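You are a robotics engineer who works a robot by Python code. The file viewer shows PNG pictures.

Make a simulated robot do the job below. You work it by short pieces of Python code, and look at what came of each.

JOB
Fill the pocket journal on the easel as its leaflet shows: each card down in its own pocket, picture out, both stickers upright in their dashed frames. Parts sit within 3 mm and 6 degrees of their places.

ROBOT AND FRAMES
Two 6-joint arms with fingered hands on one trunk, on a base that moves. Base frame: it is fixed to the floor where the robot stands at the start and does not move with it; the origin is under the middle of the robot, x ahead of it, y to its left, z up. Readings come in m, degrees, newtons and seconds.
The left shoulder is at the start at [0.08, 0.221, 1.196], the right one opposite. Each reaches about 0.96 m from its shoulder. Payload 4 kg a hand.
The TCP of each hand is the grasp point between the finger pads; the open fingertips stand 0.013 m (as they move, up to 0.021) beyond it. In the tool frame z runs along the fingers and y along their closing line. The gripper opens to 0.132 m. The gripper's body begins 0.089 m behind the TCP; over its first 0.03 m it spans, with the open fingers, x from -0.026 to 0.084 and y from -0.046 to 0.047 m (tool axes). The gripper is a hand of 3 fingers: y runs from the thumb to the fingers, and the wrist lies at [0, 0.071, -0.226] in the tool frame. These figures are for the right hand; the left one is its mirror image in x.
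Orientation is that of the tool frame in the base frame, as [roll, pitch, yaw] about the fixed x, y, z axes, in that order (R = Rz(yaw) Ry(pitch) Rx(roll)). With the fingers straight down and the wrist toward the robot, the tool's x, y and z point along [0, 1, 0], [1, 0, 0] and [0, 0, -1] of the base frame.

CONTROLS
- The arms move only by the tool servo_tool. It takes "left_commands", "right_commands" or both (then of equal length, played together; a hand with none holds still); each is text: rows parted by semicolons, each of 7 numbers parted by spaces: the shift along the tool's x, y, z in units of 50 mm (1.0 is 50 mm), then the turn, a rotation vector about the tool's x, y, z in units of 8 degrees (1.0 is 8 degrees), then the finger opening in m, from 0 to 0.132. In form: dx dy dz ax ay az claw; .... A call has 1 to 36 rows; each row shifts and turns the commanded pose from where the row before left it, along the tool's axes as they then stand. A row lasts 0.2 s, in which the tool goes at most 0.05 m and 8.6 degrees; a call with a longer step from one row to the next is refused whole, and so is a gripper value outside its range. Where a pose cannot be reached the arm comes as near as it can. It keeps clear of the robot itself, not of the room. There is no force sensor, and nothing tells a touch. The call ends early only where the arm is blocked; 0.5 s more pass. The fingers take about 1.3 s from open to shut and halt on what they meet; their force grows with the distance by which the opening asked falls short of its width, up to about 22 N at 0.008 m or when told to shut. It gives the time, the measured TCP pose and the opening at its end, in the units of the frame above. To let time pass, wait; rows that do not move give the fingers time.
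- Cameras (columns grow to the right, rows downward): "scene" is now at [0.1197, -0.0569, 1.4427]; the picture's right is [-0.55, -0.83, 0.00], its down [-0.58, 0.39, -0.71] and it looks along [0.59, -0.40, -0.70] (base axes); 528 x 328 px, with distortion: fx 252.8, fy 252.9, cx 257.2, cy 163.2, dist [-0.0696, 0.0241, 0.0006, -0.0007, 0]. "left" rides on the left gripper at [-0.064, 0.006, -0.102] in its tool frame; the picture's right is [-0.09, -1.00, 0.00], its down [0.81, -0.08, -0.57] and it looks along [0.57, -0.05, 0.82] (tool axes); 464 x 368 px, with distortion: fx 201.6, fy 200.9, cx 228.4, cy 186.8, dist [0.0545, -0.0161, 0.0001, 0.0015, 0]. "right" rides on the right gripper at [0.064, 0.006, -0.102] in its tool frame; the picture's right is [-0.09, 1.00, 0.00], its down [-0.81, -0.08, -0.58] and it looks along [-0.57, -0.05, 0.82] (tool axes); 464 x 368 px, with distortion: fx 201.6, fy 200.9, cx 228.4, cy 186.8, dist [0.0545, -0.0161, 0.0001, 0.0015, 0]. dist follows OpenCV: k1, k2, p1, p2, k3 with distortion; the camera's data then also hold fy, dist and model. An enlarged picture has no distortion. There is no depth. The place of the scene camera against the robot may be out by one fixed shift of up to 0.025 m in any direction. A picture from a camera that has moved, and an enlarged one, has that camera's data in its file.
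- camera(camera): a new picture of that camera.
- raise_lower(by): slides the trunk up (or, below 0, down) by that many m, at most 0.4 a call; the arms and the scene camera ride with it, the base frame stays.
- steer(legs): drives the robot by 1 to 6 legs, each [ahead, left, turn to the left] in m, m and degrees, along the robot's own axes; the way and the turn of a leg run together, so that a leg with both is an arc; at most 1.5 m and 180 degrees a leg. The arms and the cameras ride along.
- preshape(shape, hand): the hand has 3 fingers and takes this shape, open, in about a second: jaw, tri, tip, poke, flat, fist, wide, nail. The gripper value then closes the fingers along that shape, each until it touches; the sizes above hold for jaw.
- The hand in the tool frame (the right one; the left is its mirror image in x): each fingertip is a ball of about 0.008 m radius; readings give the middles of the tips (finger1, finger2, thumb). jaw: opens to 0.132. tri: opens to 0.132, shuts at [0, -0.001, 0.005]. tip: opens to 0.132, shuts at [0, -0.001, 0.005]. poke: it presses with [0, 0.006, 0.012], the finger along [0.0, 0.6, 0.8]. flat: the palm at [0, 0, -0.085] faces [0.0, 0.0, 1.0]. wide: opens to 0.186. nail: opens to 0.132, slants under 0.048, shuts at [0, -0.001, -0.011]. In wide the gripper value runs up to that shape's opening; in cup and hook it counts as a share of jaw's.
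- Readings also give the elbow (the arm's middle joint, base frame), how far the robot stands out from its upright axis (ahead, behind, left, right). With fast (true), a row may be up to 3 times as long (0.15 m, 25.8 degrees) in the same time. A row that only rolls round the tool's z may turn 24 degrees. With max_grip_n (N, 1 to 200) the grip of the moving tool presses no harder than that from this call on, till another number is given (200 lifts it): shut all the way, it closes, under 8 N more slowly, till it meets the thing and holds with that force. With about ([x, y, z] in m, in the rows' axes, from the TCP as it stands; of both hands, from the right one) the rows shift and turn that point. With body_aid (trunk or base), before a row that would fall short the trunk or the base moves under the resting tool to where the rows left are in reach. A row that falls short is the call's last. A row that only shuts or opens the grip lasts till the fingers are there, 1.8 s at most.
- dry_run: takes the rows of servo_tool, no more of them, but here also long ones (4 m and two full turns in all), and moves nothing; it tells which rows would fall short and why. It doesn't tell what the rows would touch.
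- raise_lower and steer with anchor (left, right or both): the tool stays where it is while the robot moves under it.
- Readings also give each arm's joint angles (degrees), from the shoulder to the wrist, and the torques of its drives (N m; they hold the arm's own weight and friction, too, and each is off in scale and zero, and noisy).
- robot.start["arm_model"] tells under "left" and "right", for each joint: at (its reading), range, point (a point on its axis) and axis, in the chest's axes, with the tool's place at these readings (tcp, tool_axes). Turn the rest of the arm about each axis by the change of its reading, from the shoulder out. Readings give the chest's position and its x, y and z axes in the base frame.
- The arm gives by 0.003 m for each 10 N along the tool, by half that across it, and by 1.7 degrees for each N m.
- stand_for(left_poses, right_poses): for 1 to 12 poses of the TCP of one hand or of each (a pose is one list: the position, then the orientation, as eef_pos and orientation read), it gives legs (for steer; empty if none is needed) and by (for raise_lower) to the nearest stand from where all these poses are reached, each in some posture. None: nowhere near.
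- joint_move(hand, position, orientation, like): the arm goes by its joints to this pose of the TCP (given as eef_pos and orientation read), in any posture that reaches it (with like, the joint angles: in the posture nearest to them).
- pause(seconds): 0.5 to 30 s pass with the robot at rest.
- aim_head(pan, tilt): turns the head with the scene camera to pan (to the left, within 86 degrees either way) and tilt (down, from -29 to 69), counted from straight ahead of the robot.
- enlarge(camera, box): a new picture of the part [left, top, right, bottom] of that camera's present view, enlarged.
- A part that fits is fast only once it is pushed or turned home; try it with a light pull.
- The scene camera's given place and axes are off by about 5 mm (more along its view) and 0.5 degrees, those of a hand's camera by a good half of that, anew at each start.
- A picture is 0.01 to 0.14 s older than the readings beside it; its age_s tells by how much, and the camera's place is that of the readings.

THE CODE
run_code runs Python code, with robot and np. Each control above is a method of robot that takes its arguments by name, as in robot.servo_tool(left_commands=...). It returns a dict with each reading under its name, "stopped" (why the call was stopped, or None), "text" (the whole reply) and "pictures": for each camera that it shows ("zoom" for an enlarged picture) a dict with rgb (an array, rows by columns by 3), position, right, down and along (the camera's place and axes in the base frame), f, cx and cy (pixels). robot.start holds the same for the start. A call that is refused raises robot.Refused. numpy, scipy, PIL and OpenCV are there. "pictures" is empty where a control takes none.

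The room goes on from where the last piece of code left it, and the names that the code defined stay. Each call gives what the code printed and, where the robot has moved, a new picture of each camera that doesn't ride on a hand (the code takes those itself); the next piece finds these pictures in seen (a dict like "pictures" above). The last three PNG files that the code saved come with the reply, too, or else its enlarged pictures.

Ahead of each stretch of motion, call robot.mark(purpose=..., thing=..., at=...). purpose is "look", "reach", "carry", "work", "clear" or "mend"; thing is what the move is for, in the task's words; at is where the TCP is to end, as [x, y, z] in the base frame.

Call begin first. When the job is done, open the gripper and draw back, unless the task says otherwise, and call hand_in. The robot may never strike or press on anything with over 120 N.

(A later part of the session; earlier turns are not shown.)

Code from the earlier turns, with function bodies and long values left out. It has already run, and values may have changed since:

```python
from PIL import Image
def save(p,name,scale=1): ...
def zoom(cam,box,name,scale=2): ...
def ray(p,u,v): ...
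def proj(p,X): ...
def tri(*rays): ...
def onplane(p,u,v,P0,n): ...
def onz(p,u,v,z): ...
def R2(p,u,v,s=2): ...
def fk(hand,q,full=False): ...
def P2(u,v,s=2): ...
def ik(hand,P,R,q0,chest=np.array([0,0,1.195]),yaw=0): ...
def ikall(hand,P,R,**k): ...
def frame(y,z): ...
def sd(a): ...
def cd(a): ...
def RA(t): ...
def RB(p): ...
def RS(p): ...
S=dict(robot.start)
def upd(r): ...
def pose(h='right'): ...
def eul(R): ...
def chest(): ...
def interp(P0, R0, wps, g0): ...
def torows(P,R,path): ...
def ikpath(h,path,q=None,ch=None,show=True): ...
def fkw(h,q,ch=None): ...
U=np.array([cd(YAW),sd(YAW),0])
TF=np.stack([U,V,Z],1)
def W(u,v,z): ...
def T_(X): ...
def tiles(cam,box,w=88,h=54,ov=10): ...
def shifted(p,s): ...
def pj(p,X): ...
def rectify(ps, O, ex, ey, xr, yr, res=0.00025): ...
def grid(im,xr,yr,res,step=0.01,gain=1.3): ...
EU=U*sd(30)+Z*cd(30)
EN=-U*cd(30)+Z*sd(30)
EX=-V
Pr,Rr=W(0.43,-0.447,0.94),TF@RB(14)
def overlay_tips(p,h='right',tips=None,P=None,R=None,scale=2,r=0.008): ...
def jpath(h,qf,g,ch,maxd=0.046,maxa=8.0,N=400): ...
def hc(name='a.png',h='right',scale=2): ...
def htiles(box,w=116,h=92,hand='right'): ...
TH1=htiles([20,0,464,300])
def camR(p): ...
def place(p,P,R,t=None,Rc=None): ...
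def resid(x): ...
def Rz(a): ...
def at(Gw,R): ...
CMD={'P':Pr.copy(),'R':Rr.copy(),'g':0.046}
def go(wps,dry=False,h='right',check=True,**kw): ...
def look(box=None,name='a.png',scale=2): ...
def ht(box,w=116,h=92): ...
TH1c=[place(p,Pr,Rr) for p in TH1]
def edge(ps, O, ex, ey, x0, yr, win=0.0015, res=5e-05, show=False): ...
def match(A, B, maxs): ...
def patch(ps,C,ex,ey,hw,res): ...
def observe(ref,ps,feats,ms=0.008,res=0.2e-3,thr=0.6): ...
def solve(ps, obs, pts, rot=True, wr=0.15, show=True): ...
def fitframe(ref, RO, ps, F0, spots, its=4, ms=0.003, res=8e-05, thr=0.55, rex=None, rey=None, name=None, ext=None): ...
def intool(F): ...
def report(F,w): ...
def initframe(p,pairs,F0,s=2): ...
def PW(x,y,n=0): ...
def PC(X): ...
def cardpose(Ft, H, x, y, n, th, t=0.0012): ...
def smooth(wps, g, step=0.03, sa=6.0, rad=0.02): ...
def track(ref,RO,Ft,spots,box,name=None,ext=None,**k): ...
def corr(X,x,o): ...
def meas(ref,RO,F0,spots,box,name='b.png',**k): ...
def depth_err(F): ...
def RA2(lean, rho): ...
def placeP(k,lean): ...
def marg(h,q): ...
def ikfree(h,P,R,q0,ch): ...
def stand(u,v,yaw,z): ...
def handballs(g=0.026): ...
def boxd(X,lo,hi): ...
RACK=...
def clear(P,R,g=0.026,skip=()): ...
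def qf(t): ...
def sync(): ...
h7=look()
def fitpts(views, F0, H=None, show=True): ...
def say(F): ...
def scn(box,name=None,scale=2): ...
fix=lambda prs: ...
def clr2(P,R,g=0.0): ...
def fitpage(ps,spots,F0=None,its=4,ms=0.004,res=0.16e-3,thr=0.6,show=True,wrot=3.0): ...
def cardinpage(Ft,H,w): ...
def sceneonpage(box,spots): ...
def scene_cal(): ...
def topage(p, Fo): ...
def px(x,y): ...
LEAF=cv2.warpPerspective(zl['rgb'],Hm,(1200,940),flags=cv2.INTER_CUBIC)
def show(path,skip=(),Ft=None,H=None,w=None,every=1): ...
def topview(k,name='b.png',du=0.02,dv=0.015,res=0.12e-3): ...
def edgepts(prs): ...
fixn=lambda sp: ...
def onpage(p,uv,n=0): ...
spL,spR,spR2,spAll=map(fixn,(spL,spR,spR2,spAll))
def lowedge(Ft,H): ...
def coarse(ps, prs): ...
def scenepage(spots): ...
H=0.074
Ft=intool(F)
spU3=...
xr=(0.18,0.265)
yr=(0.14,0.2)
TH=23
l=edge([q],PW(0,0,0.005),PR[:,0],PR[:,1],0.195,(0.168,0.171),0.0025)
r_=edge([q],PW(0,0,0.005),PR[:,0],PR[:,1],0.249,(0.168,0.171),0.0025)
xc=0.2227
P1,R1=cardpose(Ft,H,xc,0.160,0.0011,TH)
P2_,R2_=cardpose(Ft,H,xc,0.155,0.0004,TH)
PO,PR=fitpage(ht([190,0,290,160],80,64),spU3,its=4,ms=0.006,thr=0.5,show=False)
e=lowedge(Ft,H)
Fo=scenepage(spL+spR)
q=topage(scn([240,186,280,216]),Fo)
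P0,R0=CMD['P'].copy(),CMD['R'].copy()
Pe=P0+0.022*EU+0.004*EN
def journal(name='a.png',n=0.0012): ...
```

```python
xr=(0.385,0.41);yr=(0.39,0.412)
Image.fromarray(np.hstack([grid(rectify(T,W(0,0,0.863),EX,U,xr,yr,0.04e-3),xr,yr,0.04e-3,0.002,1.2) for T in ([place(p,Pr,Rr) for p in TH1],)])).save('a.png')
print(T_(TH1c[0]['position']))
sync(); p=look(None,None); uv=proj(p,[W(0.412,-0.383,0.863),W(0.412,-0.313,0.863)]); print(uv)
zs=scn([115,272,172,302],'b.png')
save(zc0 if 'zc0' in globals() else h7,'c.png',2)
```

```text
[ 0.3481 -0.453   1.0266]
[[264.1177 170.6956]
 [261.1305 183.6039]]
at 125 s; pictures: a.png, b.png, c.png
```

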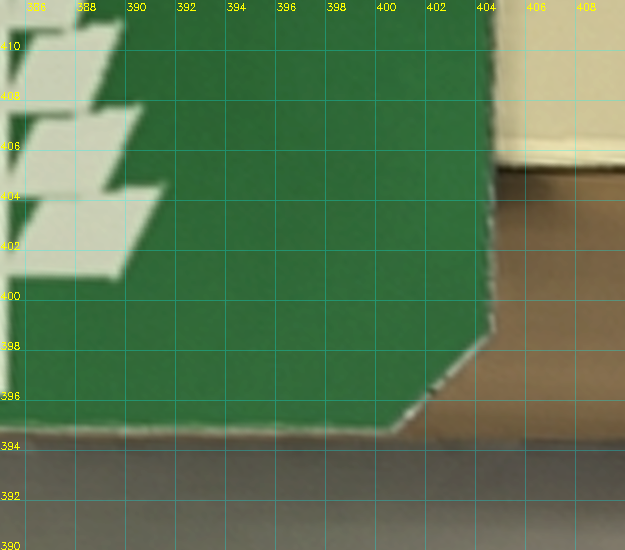

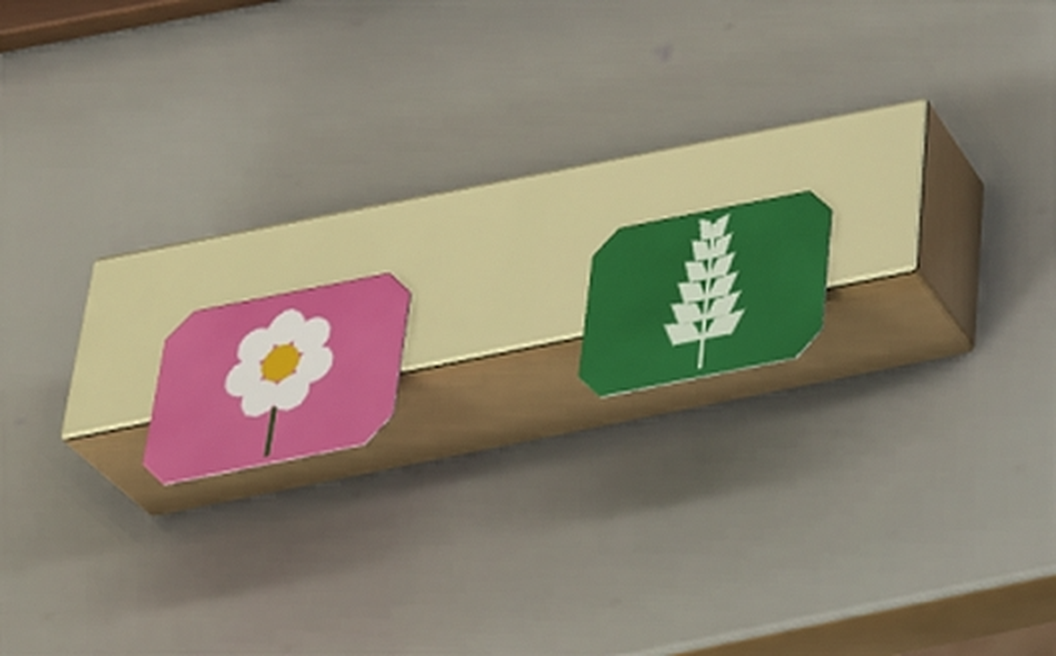

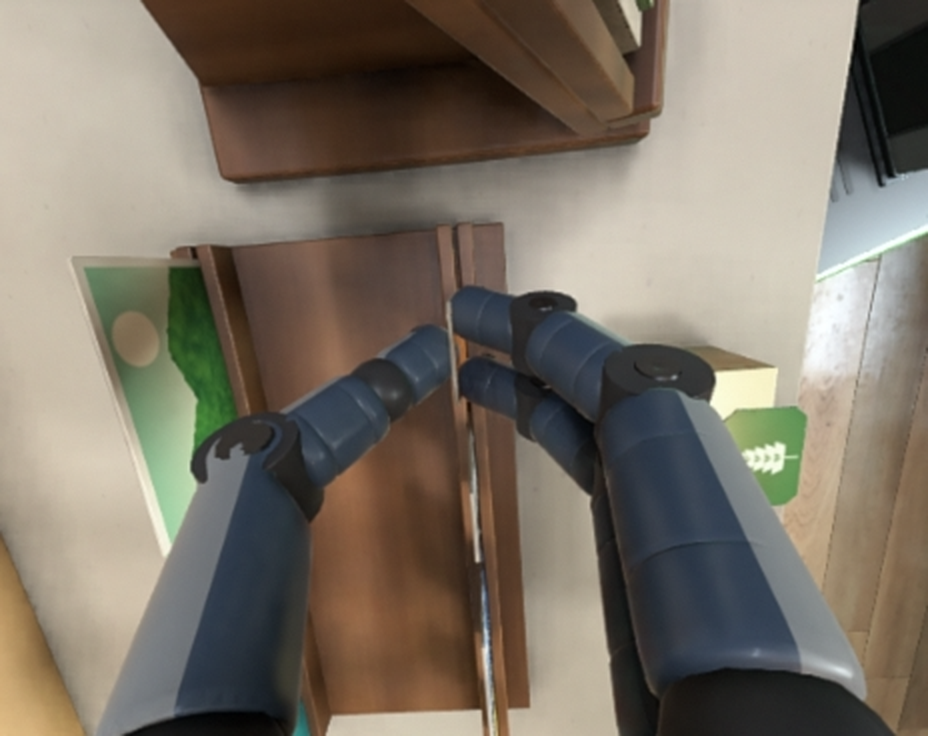

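```python
import time
p=robot.camera(camera='scene')['pictures']['scene']; save(p,'a.png',2)
print(robot.start['text'][:6000])
print(S)
print(type(LEAF))
```

```text
h: 0.1319\nleft_shape: jaw\nleft_fingertips: [[-0.0115, 0.0742, 0.0049], [0.0119, 0.0734, 0.0049], [0.0005, -0.075, 0.0038]]\nleft_joint angles: [17.8, 37.0, 0.0, 50.8, -12.4, -97.6, -15.0]\nleft_joint torques: [0.17, 19.81, -0.41, 7.06, -0.17, -0.06, 0.12]\nleft_elbow: [0.3242, 0.3008, 0.9175]\nright_eef_pos: [0.2281, -0.3477, 1.245]\nright_orientation: [-179.9, 0.0, 90.0]\nright_grip_width: 0.1319\nright_shape: jaw\nright_fingertips: [[0.012, 0.0733, 0.0051], [-0.0123, 0.0741, 0.0044], [-0.0003, -0.0752, 0.0047]]\nright_joint angles: [30.4, 77.4, 0.0, 130.4, 21.0, 114.9, -15.0]\nright_joint torques: [-0.23, 16.1, -0.35, -2.18, -0.02, -0.47, 0.21]\nright_elbow: [0.4034, -0.4105, 1.1506]\ntrunk travel left (down, up): [-0.448, 0.392]\nrobot x, y, heading: [0.0044, -0.0013, -0.1]\nstands out: [0.769, 0.29, 0.464, 0.486]\nchest position: [0.0039, -0.0001, 1.195]\nchest axes: [[1.0, 0.0, -0.0031], [0.0, 1.0, 0.0002], [0.0031, -0.0002, 1.0]]\nhead pan, tilt: [-33.6, 44.3]', 'clock': 124.6, 'left_eef_pos': [0.1013, -0.083, 0.7465], 'left_orientation': [157.4, -7.7, 138.3], 'left_grip_width': 0.1319, 'left_shape': 'jaw', 'left_fingertips': [[-0.0115, 0.0742, 0.0049], [0.0119, 0.0734, 0.0049], [0.0005, -0.075, 0.0038]], 'left_joint angles': [36.3, -12.0, 0.0, 97.0, -12.0, -99.8, -15.3], 'left_joint torques': [0.15, 3.95, -0.14, 6.76, -0.16, -0.16, 0.06], 'left_elbow': [-0.0376, -0.425, 1.0454], 'right_eef_pos': [0.6214, -0.6821, 1.0828], 'right_orientation': [168.7, 25.8, -85.8], 'right_grip_width': 0.0081, 'right_shape': 'jaw', 'right_fingertips': [[0.0119, 0.0125, 0.0048], [-0.0117, 0.0121, 0.0052], [-0.0001, -0.0132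, 0.0048]], 'right_joint angles': [29.1, 17.7, 0.0, 118.0, 26.0, -104.8, -164.8], 'right_joint torques': [-0.55, 14.28, -0.47, 6.63, 0.16, 0.4, 0.34], 'right_elbow': [0.3357, -0.78, 1.0769], 'trunk travel left (down, up)': [-0.676, 0.164], 'robot x, y, heading': [0.0126, -0.621, 27.9], 'stands out': [0.568, 0.29, 0.477, 0.478], 'chest position': [0.0149, -0.6207, 1.4232], 'chest axes': [[0.8834, 0.4686, -0.0017], [-0.4686, 0.8834, 0.0003], [0.0016, 0.0005, 1.0]], 'head pan, tilt': [-33.6, 44.3], 'pictures': {'scene': {'position': array([ 0.1197, -0.0569,  1.4427]), 'right': array([-0.5534, -0.8329,  0.0015]), 'down': array([-0.5836,  0.3865, -0.7141]), 'along': array([ 0.5942, -0.3961, -0.7   ]), 'f': 252.8, 'cx': 257.2, 'cy': 163.2, 'fy': 252.9, 'dist': array([-0.0696,  0.0241,  0.0006, -0.0007,  0.    ]), 'model': 'radial', 'age_s': 0.021, 'rgb': array([[[108, 109,  97],
        [108, 108,  98],
        [109, 107,  98],
        ...,
        [ 95,  94,  91],
        [ 94,  94,  90],
        [ 94,  95,  90]],

       [[109, 109,  98],
        [109, 109,  98],
        [109, 108,  97],
        ...,
        [ 96,  94,  92],
        [ 95,  95,  91],
        [ 94,  95,  91]],

       [[109, 109,  98],
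        [110, 110,  99],
        [109, 108,  97],
        ...,
        [ 95,  93,  91],
        [ 94,  93,  90],
        [ 94,  94,  91]],

       ...,

       [[183, 182, 165],
        [182, 182, 164],
        [183, 183, 166],
        ...,
        [ 56,  65,  26],
        [ 58,  67,  27],
        [ 63,  72,  30]],

       [[184, 183, 165],
        [186, 186, 166],
        [183, 184, 164],
        ...,
        [ 52,  61,  23],
        [ 57,  66,  27],
        [ 58,  67,  27]],

       [[185, 184, 165],
        [185, 185, 165],
        [184, 185, 166],
        ...,
        [ 50,  59,  22],
        [ 52,  62,  24],
        [ 54,  64,  25]]], shape=(328, 528, 3), dtype=uint8)}, 'right': {'position': array([ 0.2349, -0.2839,  1.3454]), 'right': array([ 0.9956, -0.0934, -0.003 ]), 'down': array([-0.0745, -0.8145,  0.5753]), 'along': array([-0.0562, -0.5726, -0.8179]), 'f': 201.6, 'cx': 228.4, 'cy': 186.8, 'fy': 200.9, 'dist': array([ 0.0545, -0.0161,  0.0001,  0.0015,  0.    ]), 'model': 'radial', 'age_s': 0.042, 'rgb': array([[[  6,   7,   4],
        [  7,   7,   5],
        [  6,   7,   4],
        ...,
        [100,  32,  24],
        [108,  33,  26],
        [110,  33,  27]],

       [[  9,  11,   7],
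        [  9,  10,   6],
        [  7,   8,   5],
        ...,
        [100,  29,  23],
        [109,  32,  26],
        [112,  33,  26]],

       [[ 11,  13,   8],
        [ 11,  13,   8],
        [ 11,  12,   8],
        ...,
        [105,  30,  24],
        [111,  31,  25],
        [115,  33,  26]],

       ...,

       [[ 92,  84,  69],
        [ 93,  84,  70],
        [ 92,  83,  69],
        ...,
        [114, 103,  91],
        [111, 102,  90],
        [109, 100,  89]],

       [[ 92,  84,  69],
        [ 92,  84,  69],
        [ 92,  83,  68],
        ...,
        [113, 102,  91],
        [112, 103,  91],
        [109, 100,  88]],

       [[ 93,  85,  69],
        [ 93,  85,  69],
        [ 93,  84,  70],
        ...,
        [114, 103,  92],
        [114, 103,  92],
        [112, 101,  90]]], shape=(368, 464, 3), dtype=uint8)}, 'left': {'position': array([0.6502, 0.3632, 0.717 ]), 'right': array([-0.8844, -0.0517, -0.4638]), 'down': array([-0.3585,  0.7116,  0.6043]), 'along': array([ 0.2988,  0.7007, -0.6478]), 'f': 201.6, 'cx': 228.4, 'cy': 186.8, 'fy': 200.9, 'dist': array([ 0.0545, -0.0161,  0.0001,  0.0015,  0.    ]), 'model': 'radial', 'age_s': 0.027, 'rgb': array([[[101,  98,  87],
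        [101,  99,  87],
        [102, 101,  87],
        ...,
        [133, 106,  81],
        [136, 109,  84],
        [138, 111,  85]],

       [[101,  98,  87],
        [102, 100,  87],
        [103, 102,  89],
        ...,
        [134, 107,  83],
        [137, 110,  84],
        [138, 110,  85]],

       [[101,  97,  87],
        [101,  99,  86],
        [100,  98,  86],
        ...,
        [135, 108,  83],
        [139, 111,  86],
        [139, 111,  86]],

       ...,

       [[ 22,  19,  15],
        [ 20,  17,  13],
        [ 19,  17,  13],
        ...,
        [ 95,  75,  54],
        [ 92,  72,  51],
        [ 92,  72,  52]],

       [[ 21,  18,  15],
        [ 20,  18,  14],
        [ 18,  16,  12],
        ...,
        [ 99,  79,  57],
        [ 99,  79,  57],
        [ 98,  78,  56]],

       [[ 21,  18,  16],
        [ 19,  16,  13],
        [ 20,  17,  14],
        ...,
        [102,  82,  60],
        [101,  80,  58],
        [101,  81,  58]]], shape=(368, 464, 3), dtype=uint8)}}, 'arm_model': {'left': {'at': [17.78, 36.97, 0.0, 50.84, -12.42, -97.62, -15.01], 'range': [[-107.0, 107.0], [-66.0, 124.0], [0.0, 0.0], [2.0, 147.0], [-164.0, 164.0], [-115.0, 115.0], [-172.0, 172.0]], 'point': [[0.076, 0.2211, 0.1039], [0.0763, 0.2211, 0.0003], [0.141, 0.2417, -0.0894], [0.3208, 0.2991, -0.2757], [0.4237, 0.3321, -0.3175], [0.645, 0.403, -0.3257], [0.6294, 0.4136, -0.3931]], 'axis': [[-0.0031, 0.0002, 1.0], [0.3053, -0.9523, 0.0011], [0.0, 0.0, 0.0], [0.3053, -0.9523, 0.0011], [-0.9517, -0.3051, 0.0353], [0.291, -0.9325, -0.2138], [0.2235, -0.1511, 0.9629]], 'slides': [False, False, False, False, False, False, False], 'tcp': [0.6847, 0.4428, -0.5554], 'tool_axes': [[-0.0401, 0.9857, 0.1639], [0.8897, -0.0395, 0.4549], [0.4548, 0.1641, -0.8753]]}, 'right': {'at':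 [30.44, 77.36, 0.0, 130.41, 21.04, 114.87, -15.05], 'range': [[-107.0, 107.0], [-66.0, 124.0], [0.0, 0.0], [2.0, 147.0], [-164.0, 164.0], [-115.0, 115.0], [-172.0, 172.0]], 'point': [[0.076, -0.2206, 0.104], [0.0763, -0.2206, 0.0004], [0.171, -0.2762, -0.0239], [0.3991, -0.4102, -0.0436], [0.3837, -0.4014, 0.0709], [0.2897, -0.3464, 0.2764], [0.2449, -0.3465, 0.2226]], 'axis': [[0.0031, -0.0002, -1.0], [-0.5067, -0.8621, -0.0014], [0.0, 0.0, 0.0], [-0.5067, -0.8621, -0.0014], [-0.4044, 0.2363, 0.8835], [-0.1995, -0.9656, 0.1669], [-0.6398, -0.0007, -0.7686]], 'slides': [False, False, False, False, False, False, False], 'tcp': [0.2199, -0.3466, 0.0505], 'tool_axes': [[0.0, 1.0, -0.0008], [1.0, 0.0, 0.0039], [0.0039, -0.0008, -1.0]]}}, "left joints allow a turn about the tool's z of": [100.0, -160.0], "right joints allow a turn about the tool's z of": [30.0, -10.0]}
<class 'numpy.ndarray'>
at 125 s; pictures: a.png
```

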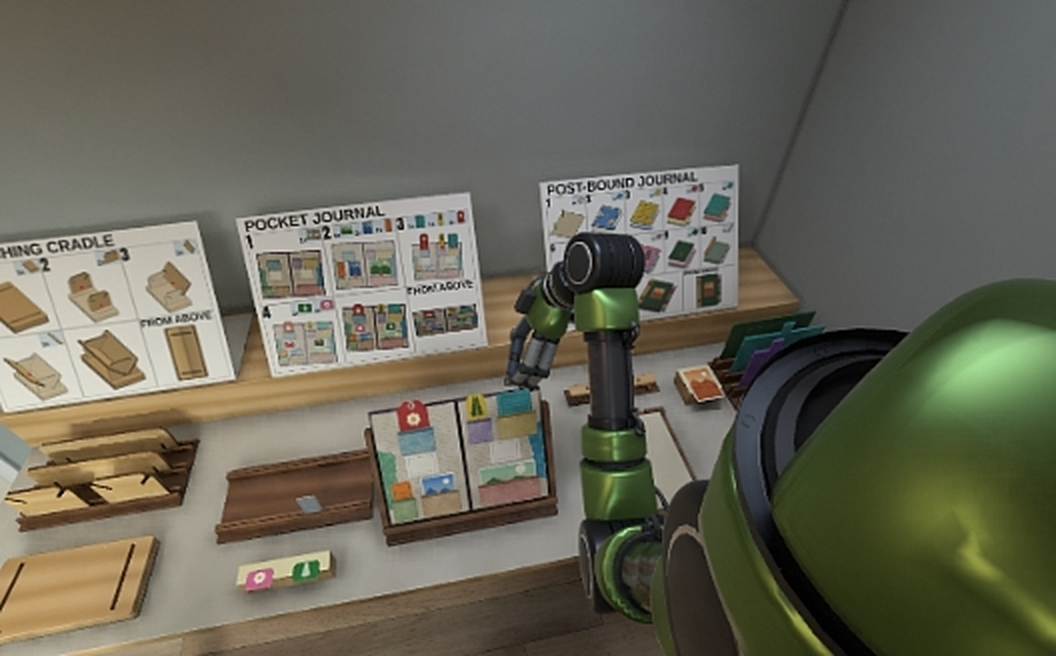

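```python
scn([128,140,212,192],'a.png',2); scn([112,268,172,305],'b.png',2); T=journal('c.png')
```

```text
at 125 s; pictures: a.png, b.png, c.png
```

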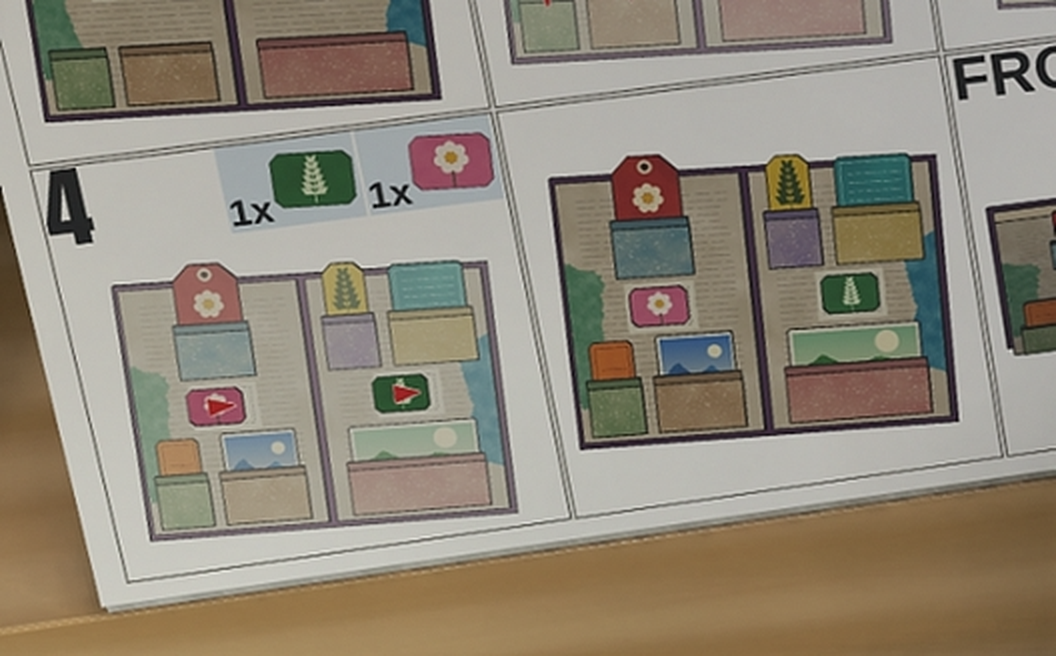

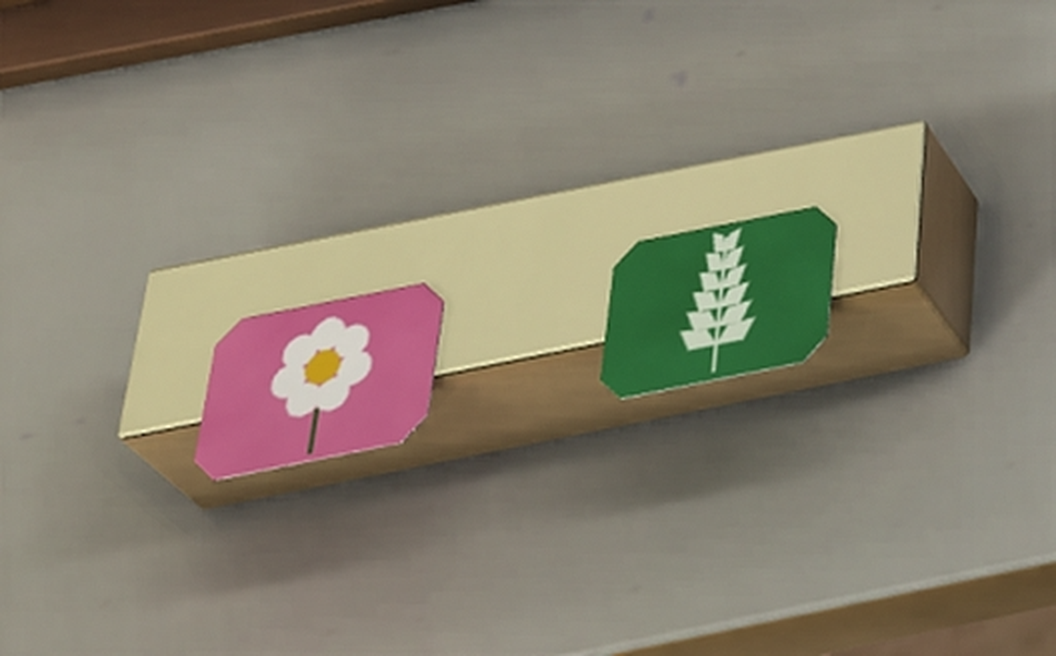

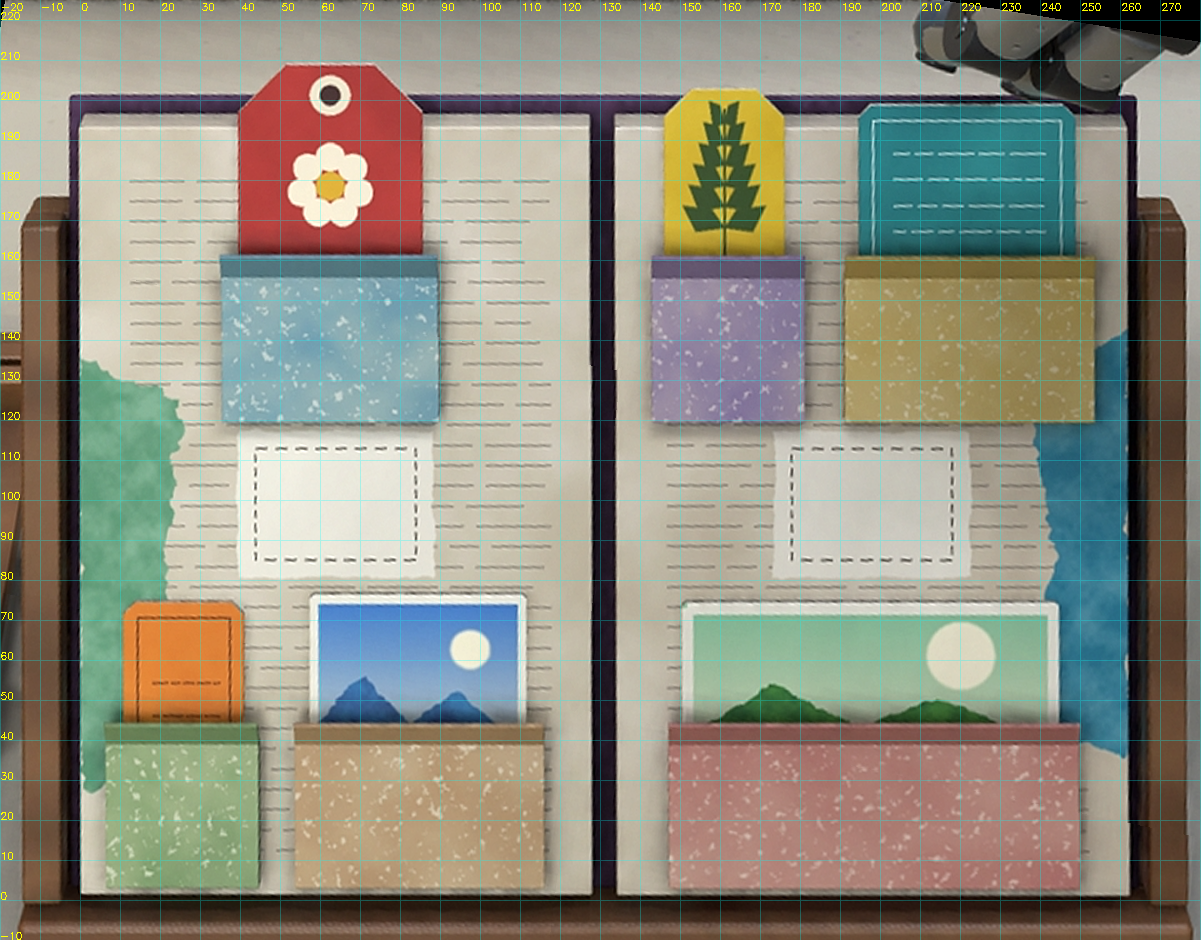

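```python
p=look(None,'a.png',2)
P,R=CMD['P'],CMD['R']
c=proj(p,P+R@np.array([0,0,0.005])); print(c)
c=np.array(c).ravel()
look([int(c[0]-50),int(c[1]-40),int(c[0]+50),int(c[1]+40)],'b.png',2)
scn([240,168,284,198],'c.png',2)
```

```text
[[228.3171 174.0636]]
at 125 s; pictures: a.png, b.png, c.png
```

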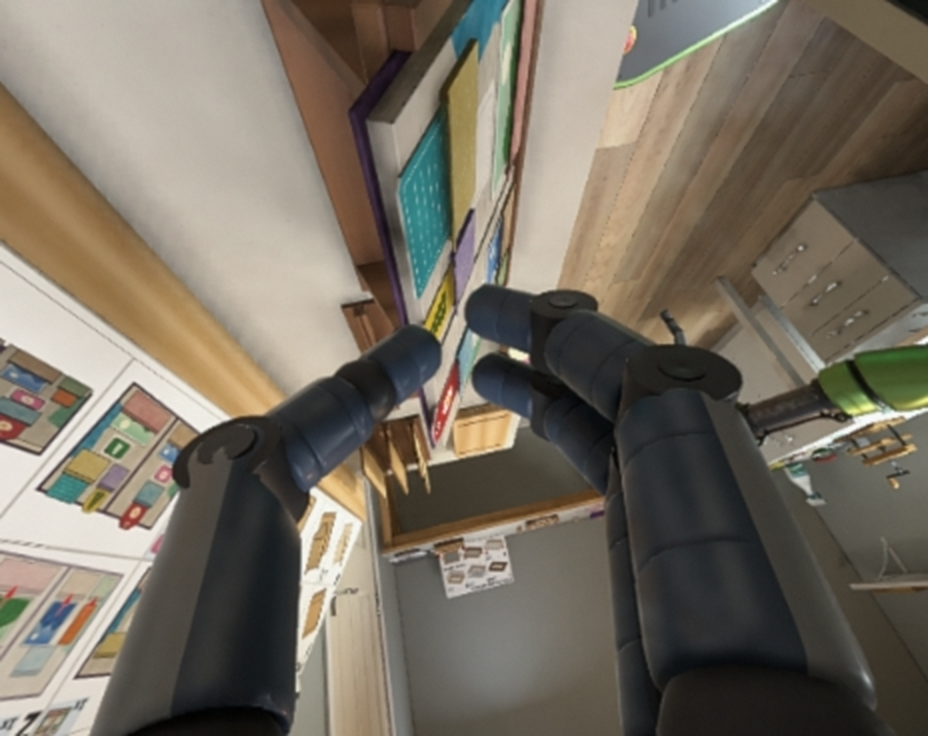

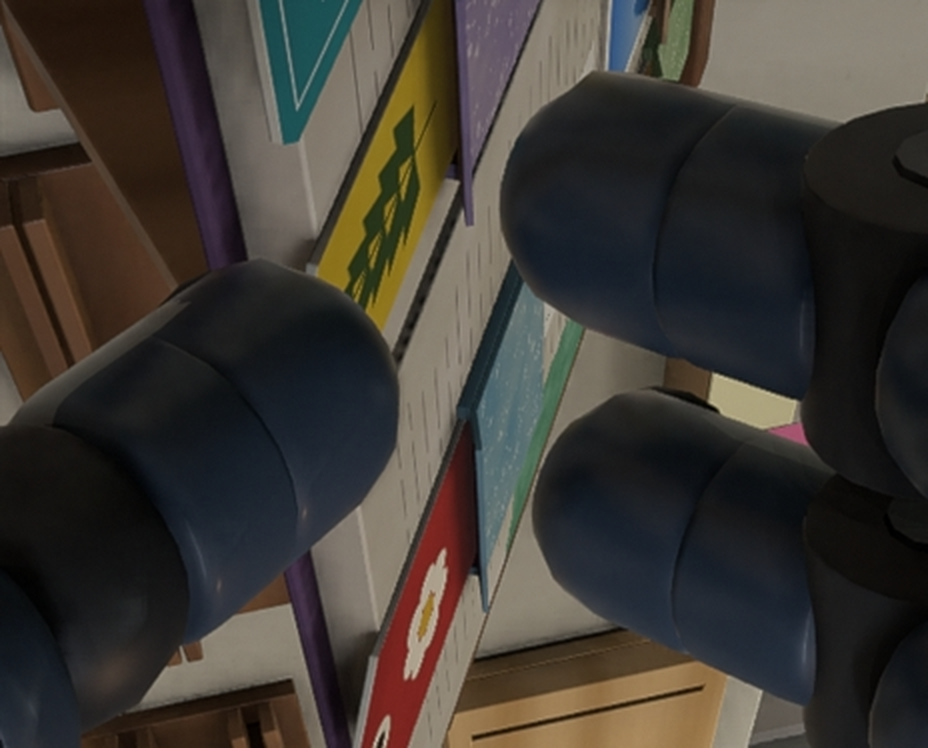

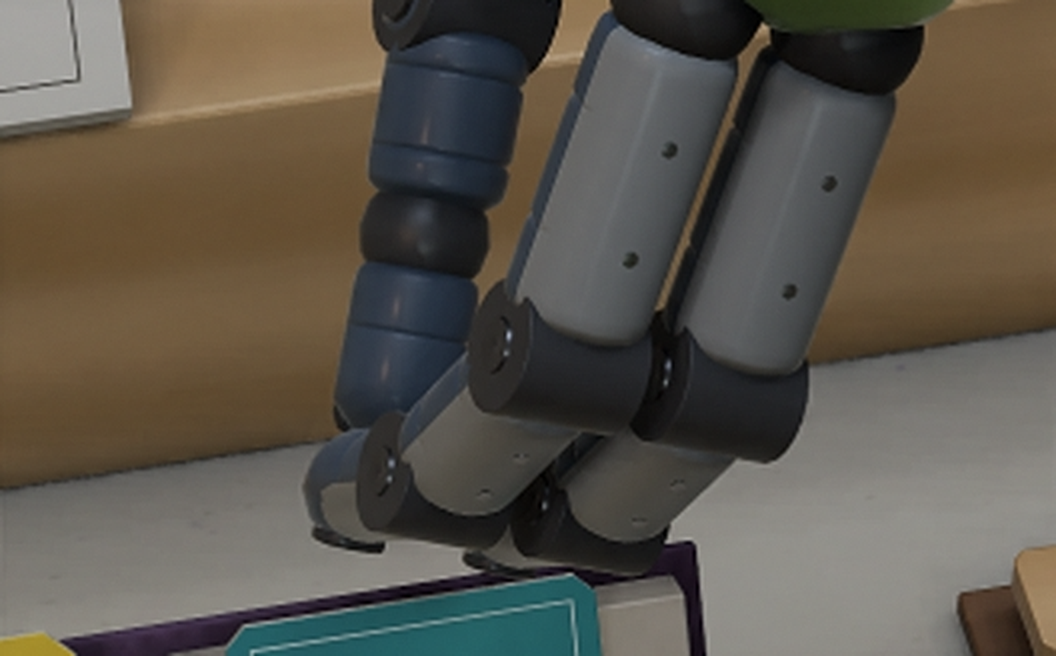

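```python
RACK.pop('teal',None); print(RACK)
ch=chest()
print(T_(PO),T_(PR.T).round(4))
poses={'pink blk':(W(0.396,-0.313,0.862),TF@RS(-15)),'green blk':(W(0.396,-0.383,0.862),TF@RS(-15)),
'L10':(PW(0.064,0.094,0.022),TF@RS(10)),'L-30':(PW(0.064,0.088,0.013),TF@RS(-30)),'R10':(PW(0.198,0.094,0.022),TF@RS(10)),'R-30':(PW(0.198,0.088,0.013),TF@RS(-30))}
for k,(P,R) in poses.items():
    print(k,T_(P).round(3),[np.delete(q,2).round(0).tolist() for q in ikall('right',P,R,**ch)])
```

```text
{'gray': (0.5186000000000001, -0.3817, 0.03, 0.894)}
[ 0.462  -0.5183  0.8624] [[-0.0039 -1.      0.003 ]
 [ 0.4956  0.0006  0.8686]
 [-0.8686  0.0049  0.4956]]
pink blk [ 0.396 -0.313  0.862] [[-57.0, 19.0, 62.0, -35.0, -76.0, 87.0], [-57.0, 19.0, 62.0, 145.0, 76.0, -93.0]]
green blk [ 0.396 -0.383  0.862] [[-56.0, 7.0, 78.0, -35.0, -79.0, 83.0], [-56.0, 7.0, 78.0, 145.0, 79.0, -97.0]]
L10 [ 0.489 -0.582  0.955] [[-33.0, -18.0, 102.0, -57.0, -57.0, 76.0], [-33.0, -18.0, 102.0, 123.0, 57.0, -104.0]]
L-30 [ 0.494 -0.582  0.945] [[-21.0, -10.0, 118.0, -13.0, -93.0, 40.0]]
R10 [ 0.489 -0.716  0.956] [[-6.0, -31.0, 111.0, -49.0, -33.0, 59.0], [-6.0, -31.0, 111.0, 131.0, 33.0, -121.0]]
R-30 [ 0.493 -0.716  0.946] [[3.0, -21.0, 127.0, -6.0, -87.0, 18.0]]
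at 125 s; pictures: none, as the robot has not moved
```

```python
def rolldown(Dl,a0=4.0,r=7.6,L=28.0,t=0.6,hT=9.3,th0=50.0):
    # nominal 2D geometry (mm, deg) in page axes (y,n), top edge at the origin; Dl = rolled angle
    D=np.radians(Dl); b=a0+r*D; Fs=np.array([b,r+t/2]); d=np.array([np.sin(D),np.cos(D)])
    Ts=Fs-d*(2*r+t)/max(np.cos(D),1e-3)
    if Ts[0]<0:
        h=b*np.cos(D)-Fs[1]*np.sin(D); Ts=Fs-d*(Fs@d+np.sqrt(max(r*r-h*h,0)))
        if Dl>65: Ts=Fs-d*max(Fs@d+np.sqrt(max(r*r-h*h,0)),(a0+r*np.radians(65))*sd(65)+Fs[1]*cd(65)+r)
    def toP(p,th): return (p[0]-L)*np.array([cd(th),-sd(th)])+p[1]*np.array([sd(th),cd(th)])+[0,t/2]
    th=th0-(th0-34)*Dl/30 if Dl<30 else None
    ths=np.linspace(0,60,1201); hh=hT if Dl<75 else hT+(r+t-hT)*(Dl-75)/15
    tm=ths[np.argmax([toP(Ts,x)[1]>=hh-1e-6 for x in ths])]
    th=tm if th is None else max(th,tm)
    return dict(th=th,psi=90-Dl-th,F=toP(Fs,th),T=toP(Ts,th),D=np.linalg.norm(Fs-Ts),b=b)
for Dl in range(0,91,10):
    k=rolldown(Dl); print(Dl,{a:np.round(v,1) for a,v in k.items()})
def sim2d(N=300,Fg=3.0,pre=(0.3,1.0,2.0),Dsw=55,gsw=1.0,seed=0,err=1.0,T=3.0):
    rg=np.random.default_rng(seed); muf=rg.uniform(0.7,1.6,N); mup=rg.uniform(0.3,1.0,N); en=rg.uniform(-err,err,N); ea=rg.uniform(-0.7,0.7,N); e2=rg.uniform(-err,err,(2,N))*0.7
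    Ds=np.linspace(0,90,46); K=[rolldown(x) for x in Ds]; C=np.array([(k['F']+k['T'])/2 for k in K]); PS=np.array([k['psi'] for k in K]); DD=np.array([k['D'] for k in K])
    C[:,1]-=np.interp(Ds,[0,45,90],pre)
    r=8.0;L=28;t=0.6;m=2e-6;I=m*L*L/12; mh=2e-5; kc=3.5;kp=8;kh=2.0;kg=2.75; dt=1e-4
    th=np.full(N,np.radians(50)); X=np.array([-14*np.cos(th),14*np.sin(th)+0.3+1.5+en])-ea*np.array([np.cos(th),-np.sin(th)]); Vv=np.zeros((2,N)); w=np.zeros(N)
    H=np.tile(C[0][:,None],(1,N)); H[1]+=1.5+pre[0]+en; Hv=np.zeros((2,N)); Dg=np.full(N,16.6-2*Fg/kc); Dv=np.zeros(N); ft=np.zeros((4,N)); Dc=np.zeros(N); sw=False; ps0=np.radians(PS[0]); log=[]
    n=int((T+0.8)/dt)
    for i in range(n):
        tt=i*dt; Dl=np.clip((tt-0.4)/T,0,1)*90; ps=np.radians(np.interp(Dl,Ds,PS)); wh=(ps-ps0)/dt; ps0=ps
        Hc=np.array([np.interp(Dl,Ds,C[:,0]),np.interp(Dl,Ds,C[:,1])])[:,None]+np.array([0*en,en])+e2*np.sin(Dl/90*np.pi*1.5)+np.array([[0],[(1.5+pre[0])*max(0,1-tt/0.35)]])
        if Dl>=Dsw and not sw: sw=True; Dc=Dg+gsw
        yv=np.array([np.cos(ps),np.sin(ps)])[:,None]; e=np.array([np.cos(th),-np.sin(th)]); mm=np.array([np.sin(th),np.cos(th)])
        Fo=np.array([[-0.866],[-0.5]])*m*9810*0.5*np.ones(N); Mo=np.zeros(N); Fh=kh*(Hc-H)-0.012*Hv; Fd=-np.clip(kg*(Dg-Dc),-Fg,Fg)-0.02*Dv
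        for j,sg in enumerate((1,-1)):
            B=H+sg*yv*Dg/2; s=np.clip(((B-X)*e).sum(0),-14,14); Q=X+s*e; dv=Q-B; dist=np.linalg.norm(dv,axis=0); nn=dv/dist; pen=r+t/2-dist; tn=np.array([-nn[1],nn[0]])
            arm=Q-X; vq=Vv+w*np.array([arm[1],-arm[0]]); ab=Q-H; vb=Hv+sg*yv*Dv/2+wh*np.array([-ab[1],ab[0]]); vr=vq-vb
            fn=np.where(pen>0,np.maximum(kc*pen-0.002*(vr*nn).sum(0),0),0); vt=(vr*tn).sum(0); ft[j]=np.clip(ft[j]-kc*vt*dt,-muf*fn,muf*fn); f=fn*nn+np.clip(ft[j]-0.002*vt,-muf*fn,muf*fn)*tn
            Fo=Fo+f; Mo+=arm[1]*f[0]-arm[0]*f[1]; Fh=Fh-f; Fd=Fd-sg*(f*yv).sum(0)/2
            fp=kc*np.maximum(r-B[1],0); Fh[1]+=fp
        for j,sg in enumerate((1,-1)):
            arm=sg*14*e; Q=X+arm; vq=Vv+w*np.array([arm[1],-arm[0]]); pen=t/2-Q[1]; fn=np.where(pen>0,np.maximum(kp*pen-0.002*vq[1],0),0)
            ft[2+j]=np.clip(ft[2+j]-kp*vq[0]*dt,-mup*fn,mup*fn); f=np.array([np.clip(ft[2+j]-0.002*vq[0],-mup*fn,mup*fn),fn]); Fo=Fo+f; Mo+=arm[1]*f[0]-arm[0]*f[1]
        Vv=Vv+Fo/m*dt; w=w+Mo/I*dt; X=X+Vv*dt; th=th+w*dt; Hv=Hv+Fh/mh*dt; H=H+Hv*dt; Dv=Dv+Fd/mh*dt; Dg=Dg+Dv*dt
        if i%int(T/6/dt)==int(0.4/dt)%int(T/6/dt) or i==n-1:
            top=X+14*np.array([np.cos(th),-np.sin(th)]); print('Dl %3.0f'%Dl,'top y',np.percentile(top[0],[0,5,50,95,100]).round(1),'th',np.percentile(np.degrees(th),[0,50,100]).round(0),'D',np.percentile(Dg,[0,50,100]).round(1))
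t0=time.time(); sim2d(); print(time.time()-t0)
```

```text
0 {'th': np.float64(50.0), 'psi': np.float64(40.0), 'F': array([-9.4, 23.8]), 'T': array([-21.5,  13.6]), 'D': np.float64(15.8), 'b': np.float64(4.0)}
10 {'th': np.float64(44.7), 'psi': np.float64(35.3), 'F': array([-10.6,  21.9]), 'T': array([-23.7,  12.6]), 'D': np.float64(16.0), 'b': np.float64(5.3)}
20 {'th': np.float64(39.3), 'psi': np.float64(30.7), 'F': array([-11.5,  19.9]), 'T': array([-26. ,  11.4]), 'D': np.float64(16.8), 'b': np.float64(6.7)}
30 {'th': np.float64(32.2), 'psi': np.float64(27.8), 'F': array([-12.7,  17.6]), 'T': array([-28.5,   9.3]), 'D': np.float64(17.8), 'b': np.float64(8.0)}
40 {'th': np.float64(29.0), 'psi': np.float64(21.0), 'F': array([-12.5,  16.3]), 'T': array([-30.6,   9.3]), 'D': np.float64(19.4), 'b': np.float64(9.3)}
50 {'th': np.float64(24.8), 'psi': np.float64(15.2), 'F': array([-12.5,  14.8]), 'T': array([-32.5,   9.3]), 'D': np.float64(20.8), 'b': np.float64(10.6)}
60 {'th': np.float64(19.8), 'psi': np.float64(10.1), 'F': array([-12.4,  13.2]), 'T': array([-33.9,   9.3]), 'D': np.float64(21.9), 'b': np.float64(12.0)}
70 {'th': np.float64(14.2), 'psi': np.float64(5.8), 'F': array([-12.3,  11.6]), 'T': array([-34.6,   9.3]), 'D': np.float64(22.4), 'b': np.float64(13.3)}
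80 {'th': np.float64(7.6), 'psi': np.float64(2.4), 'F': array([-12.2,   9.9]), 'T': array([-34.6,   8.9]), 'D': np.float64(22.4), 'b': np.float64(14.6)}
90 {'th': np.float64(0.0), 'psi': np.float64(0.0), 'F': array([-12.1,   8.2]), 'T': array([-34.4,   8.2]), 'D': np.float64(22.4), 'b': np.float64(15.9)}
Dl   0 top y [-0.5 -0.4  0.1  1.   1.9] th [45. 49. 50.] D [14.9 14.9 14.9]
Dl  15 top y [-1.9 -1.2 -0.   1.   1.8] th [37. 42. 47.] D [15.1 15.3 15.6]
Dl  30 top y [-2.2 -1.4 -0.3  0.7  1.4] th [29. 34. 38.] D [15.9 16.3 16.8]
Dl  45 top y [-2.6 -1.8 -0.6  0.4  1.1] th [26. 31. 35.] D [17.2 17.7 18.3]
Dl  60 top y [-2.5 -1.9 -0.5  0.5  1.2] th [14. 25. 31.] D [19.7 20.3 21.5]
Dl  75 top y [-6.2 -2.5 -1.2  0.2  0.6] th [-2. 18. 31.] D [19.3 20.3 21.5]
Dl  90 top y [-24.2  -3.5  -1.7  -0.3   0.4] th [-0.  0. 29.] D [19.1 19.7 21.3]
Dl  90 top y [-24.2  -3.5  -1.7  -0.3   0.4] th [-0.  0. 29.] D [19.1 19.6 20.9]
31.108882427215576
at 125 s; pictures: none, as the robot has not moved
```

```python
for kw in [dict(Fg=2,gsw=3,Dsw=60,pre=(0.3,1.0,2.0)),dict(Fg=2,gsw=2.5,Dsw=68,pre=(0.3,1.5,2.0)),dict(Fg=1.2,gsw=2.5,Dsw=80,pre=(0.3,1.2,1.8))]:
    print(kw); sim2d(N=200,T=1.8,**kw)
```

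```text
{'Fg': 2, 'gsw': 3, 'Dsw': 60, 'pre': (0.3, 1.0, 2.0)}
Dl   0 top y [-0.5 -0.4 -0.   0.3  0.7] th [49. 50. 50.] D [15.5 15.5 15.5]
Dl   0 top y [-0.5 -0.4  0.1  1.2  1.8] th [45. 49. 50.] D [15.5 15.5 15.5]
Dl  15 top y [-1.6 -1.2 -0.   1.   1.8] th [37. 42. 46.] D [15.7 15.9 16.2]
Dl  30 top y [-1.9 -1.4 -0.3  0.8  1.6] th [29. 34. 38.] D [16.6 17.1 17.5]
Dl  45 top y [-2.2 -1.7 -0.5  0.5  1.4] th [24. 30. 35.] D [18.1 18.6 19.6]
Dl  60 top y [-2.2 -1.9 -0.5  0.5  1.4] th [15. 24. 32.] D [19.3 20.6 21.7]
Dl  75 top y [-122.5  -37.8   -4.    -1.1    0.3] th [-1. -0. 18.] D [22.3 23.6 24.7]
Dl  90 top y [-558.5 -300.8   -4.2   -3.2   -0.4] th [-0.  0.  0.] D [22.2 23.6 24.8]
Dl  90 top y [-1308.5  -696.3    -4.2    -3.2    -0.4] th [-0.  0.  0.] D [22.2 23.6 24.8]
Dl  90 top y [-1630.4  -865.5    -4.2    -3.2    -0.4] th [-0.  0.  0.] D [22.2 23.6 24.8]
{'Fg': 2, 'gsw': 2.5, 'Dsw': 68, 'pre': (0.3, 1.5, 2.0)}
Dl   0 top y [-0.5 -0.4 -0.   0.3  0.7] th [49. 50. 50.] D [15.5 15.5 15.5]
Dl   0 top y [-0.5 -0.4  0.1  1.2  1.8] th [45. 49. 50.] D [15.5 15.5 15.5]
Dl  15 top y [-1.5 -1.1  0.   1.   1.8] th [37. 42. 46.] D [15.7 15.9 16.2]
Dl  30 top y [-1.7 -1.2 -0.1  0.9  1.6] th [29. 33. 37.] D [16.7 17.1 17.6]
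Dl  45 top y [-1.9 -1.4 -0.3  0.7  1.6] th [24. 29. 33.] D [18.2 18.7 19.7]
Dl  60 top y [-2.  -1.6 -0.3  0.8  1.6] th [14. 23. 31.] D [19.4 20.8 21.8]
Dl  75 top y [-27.   -7.4  -4.   -2.9   0.3] th [-0. -0.  7.] D [15.8 23.9 24.9]
Dl  90 top y [-315.8   -8.6   -4.1   -3.     0.3] th [-0.  0.  0.] D [15.9 23.9 24.9]
Dl  90 top y [-918.6   -8.6   -4.1   -3.     0.3] th [-0.  0.  0.] D [15.9 23.9 24.9]
Dl  90 top y [-1191.2    -8.6    -4.1    -3.      0.3] th [-0.  0.  0.] D [15.9 23.9 24.9]
{'Fg': 1.2, 'gsw': 2.5, 'Dsw': 80, 'pre': (0.3, 1.2, 1.8)}
Dl   0 top y [-0.5 -0.4 -0.1  0.3  0.7] th [49. 50. 50.] D [15.9 15.9 15.9]
Dl   0 top y [-0.5 -0.4  0.1  1.4  1.9] th [45. 49. 50.] D [15.9 15.9 16. ]
Dl  15 top y [-1.5 -1.1  0.   1.2  1.9] th [37. 42. 46.] D [16.2 16.4 16.8]
Dl  30 top y [-1.8 -1.3 -0.2  0.9  1.8] th [29. 33. 37.] D [17.2 17.7 18.3]
Dl  45 top y [-2.  -1.5 -0.3  0.8  1.7] th [23. 29. 33.] D [18.8 19.6 20.6]
Dl  60 top y [-1.9 -1.5 -0.2  0.8  1.5] th [14. 21. 29.] D [20.6 21.8 22.7]
Dl  75 top y [-16.   -2.4  -0.8   0.9   2.7] th [-3. -0. 25.] D [ 9.7 18.7 23.2]
Dl  90 top y [-253.8  -10.1    0.5    2.2    3.4] th [-0. -0.  0.] D [ 8.9 16.2 25.8]
Dl  90 top y [-777.6  -10.1    0.5    2.2    3.4] th [-0. -0.  0.] D [ 8.9 16.2 25.8]
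Dl  90 top y [-1017.3   -10.1     0.5     2.2     3.4] th [-0. -0.  0.] D [ 8.9 16.2 25.8]
at 125 s; pictures: none, as the robot has not moved
```

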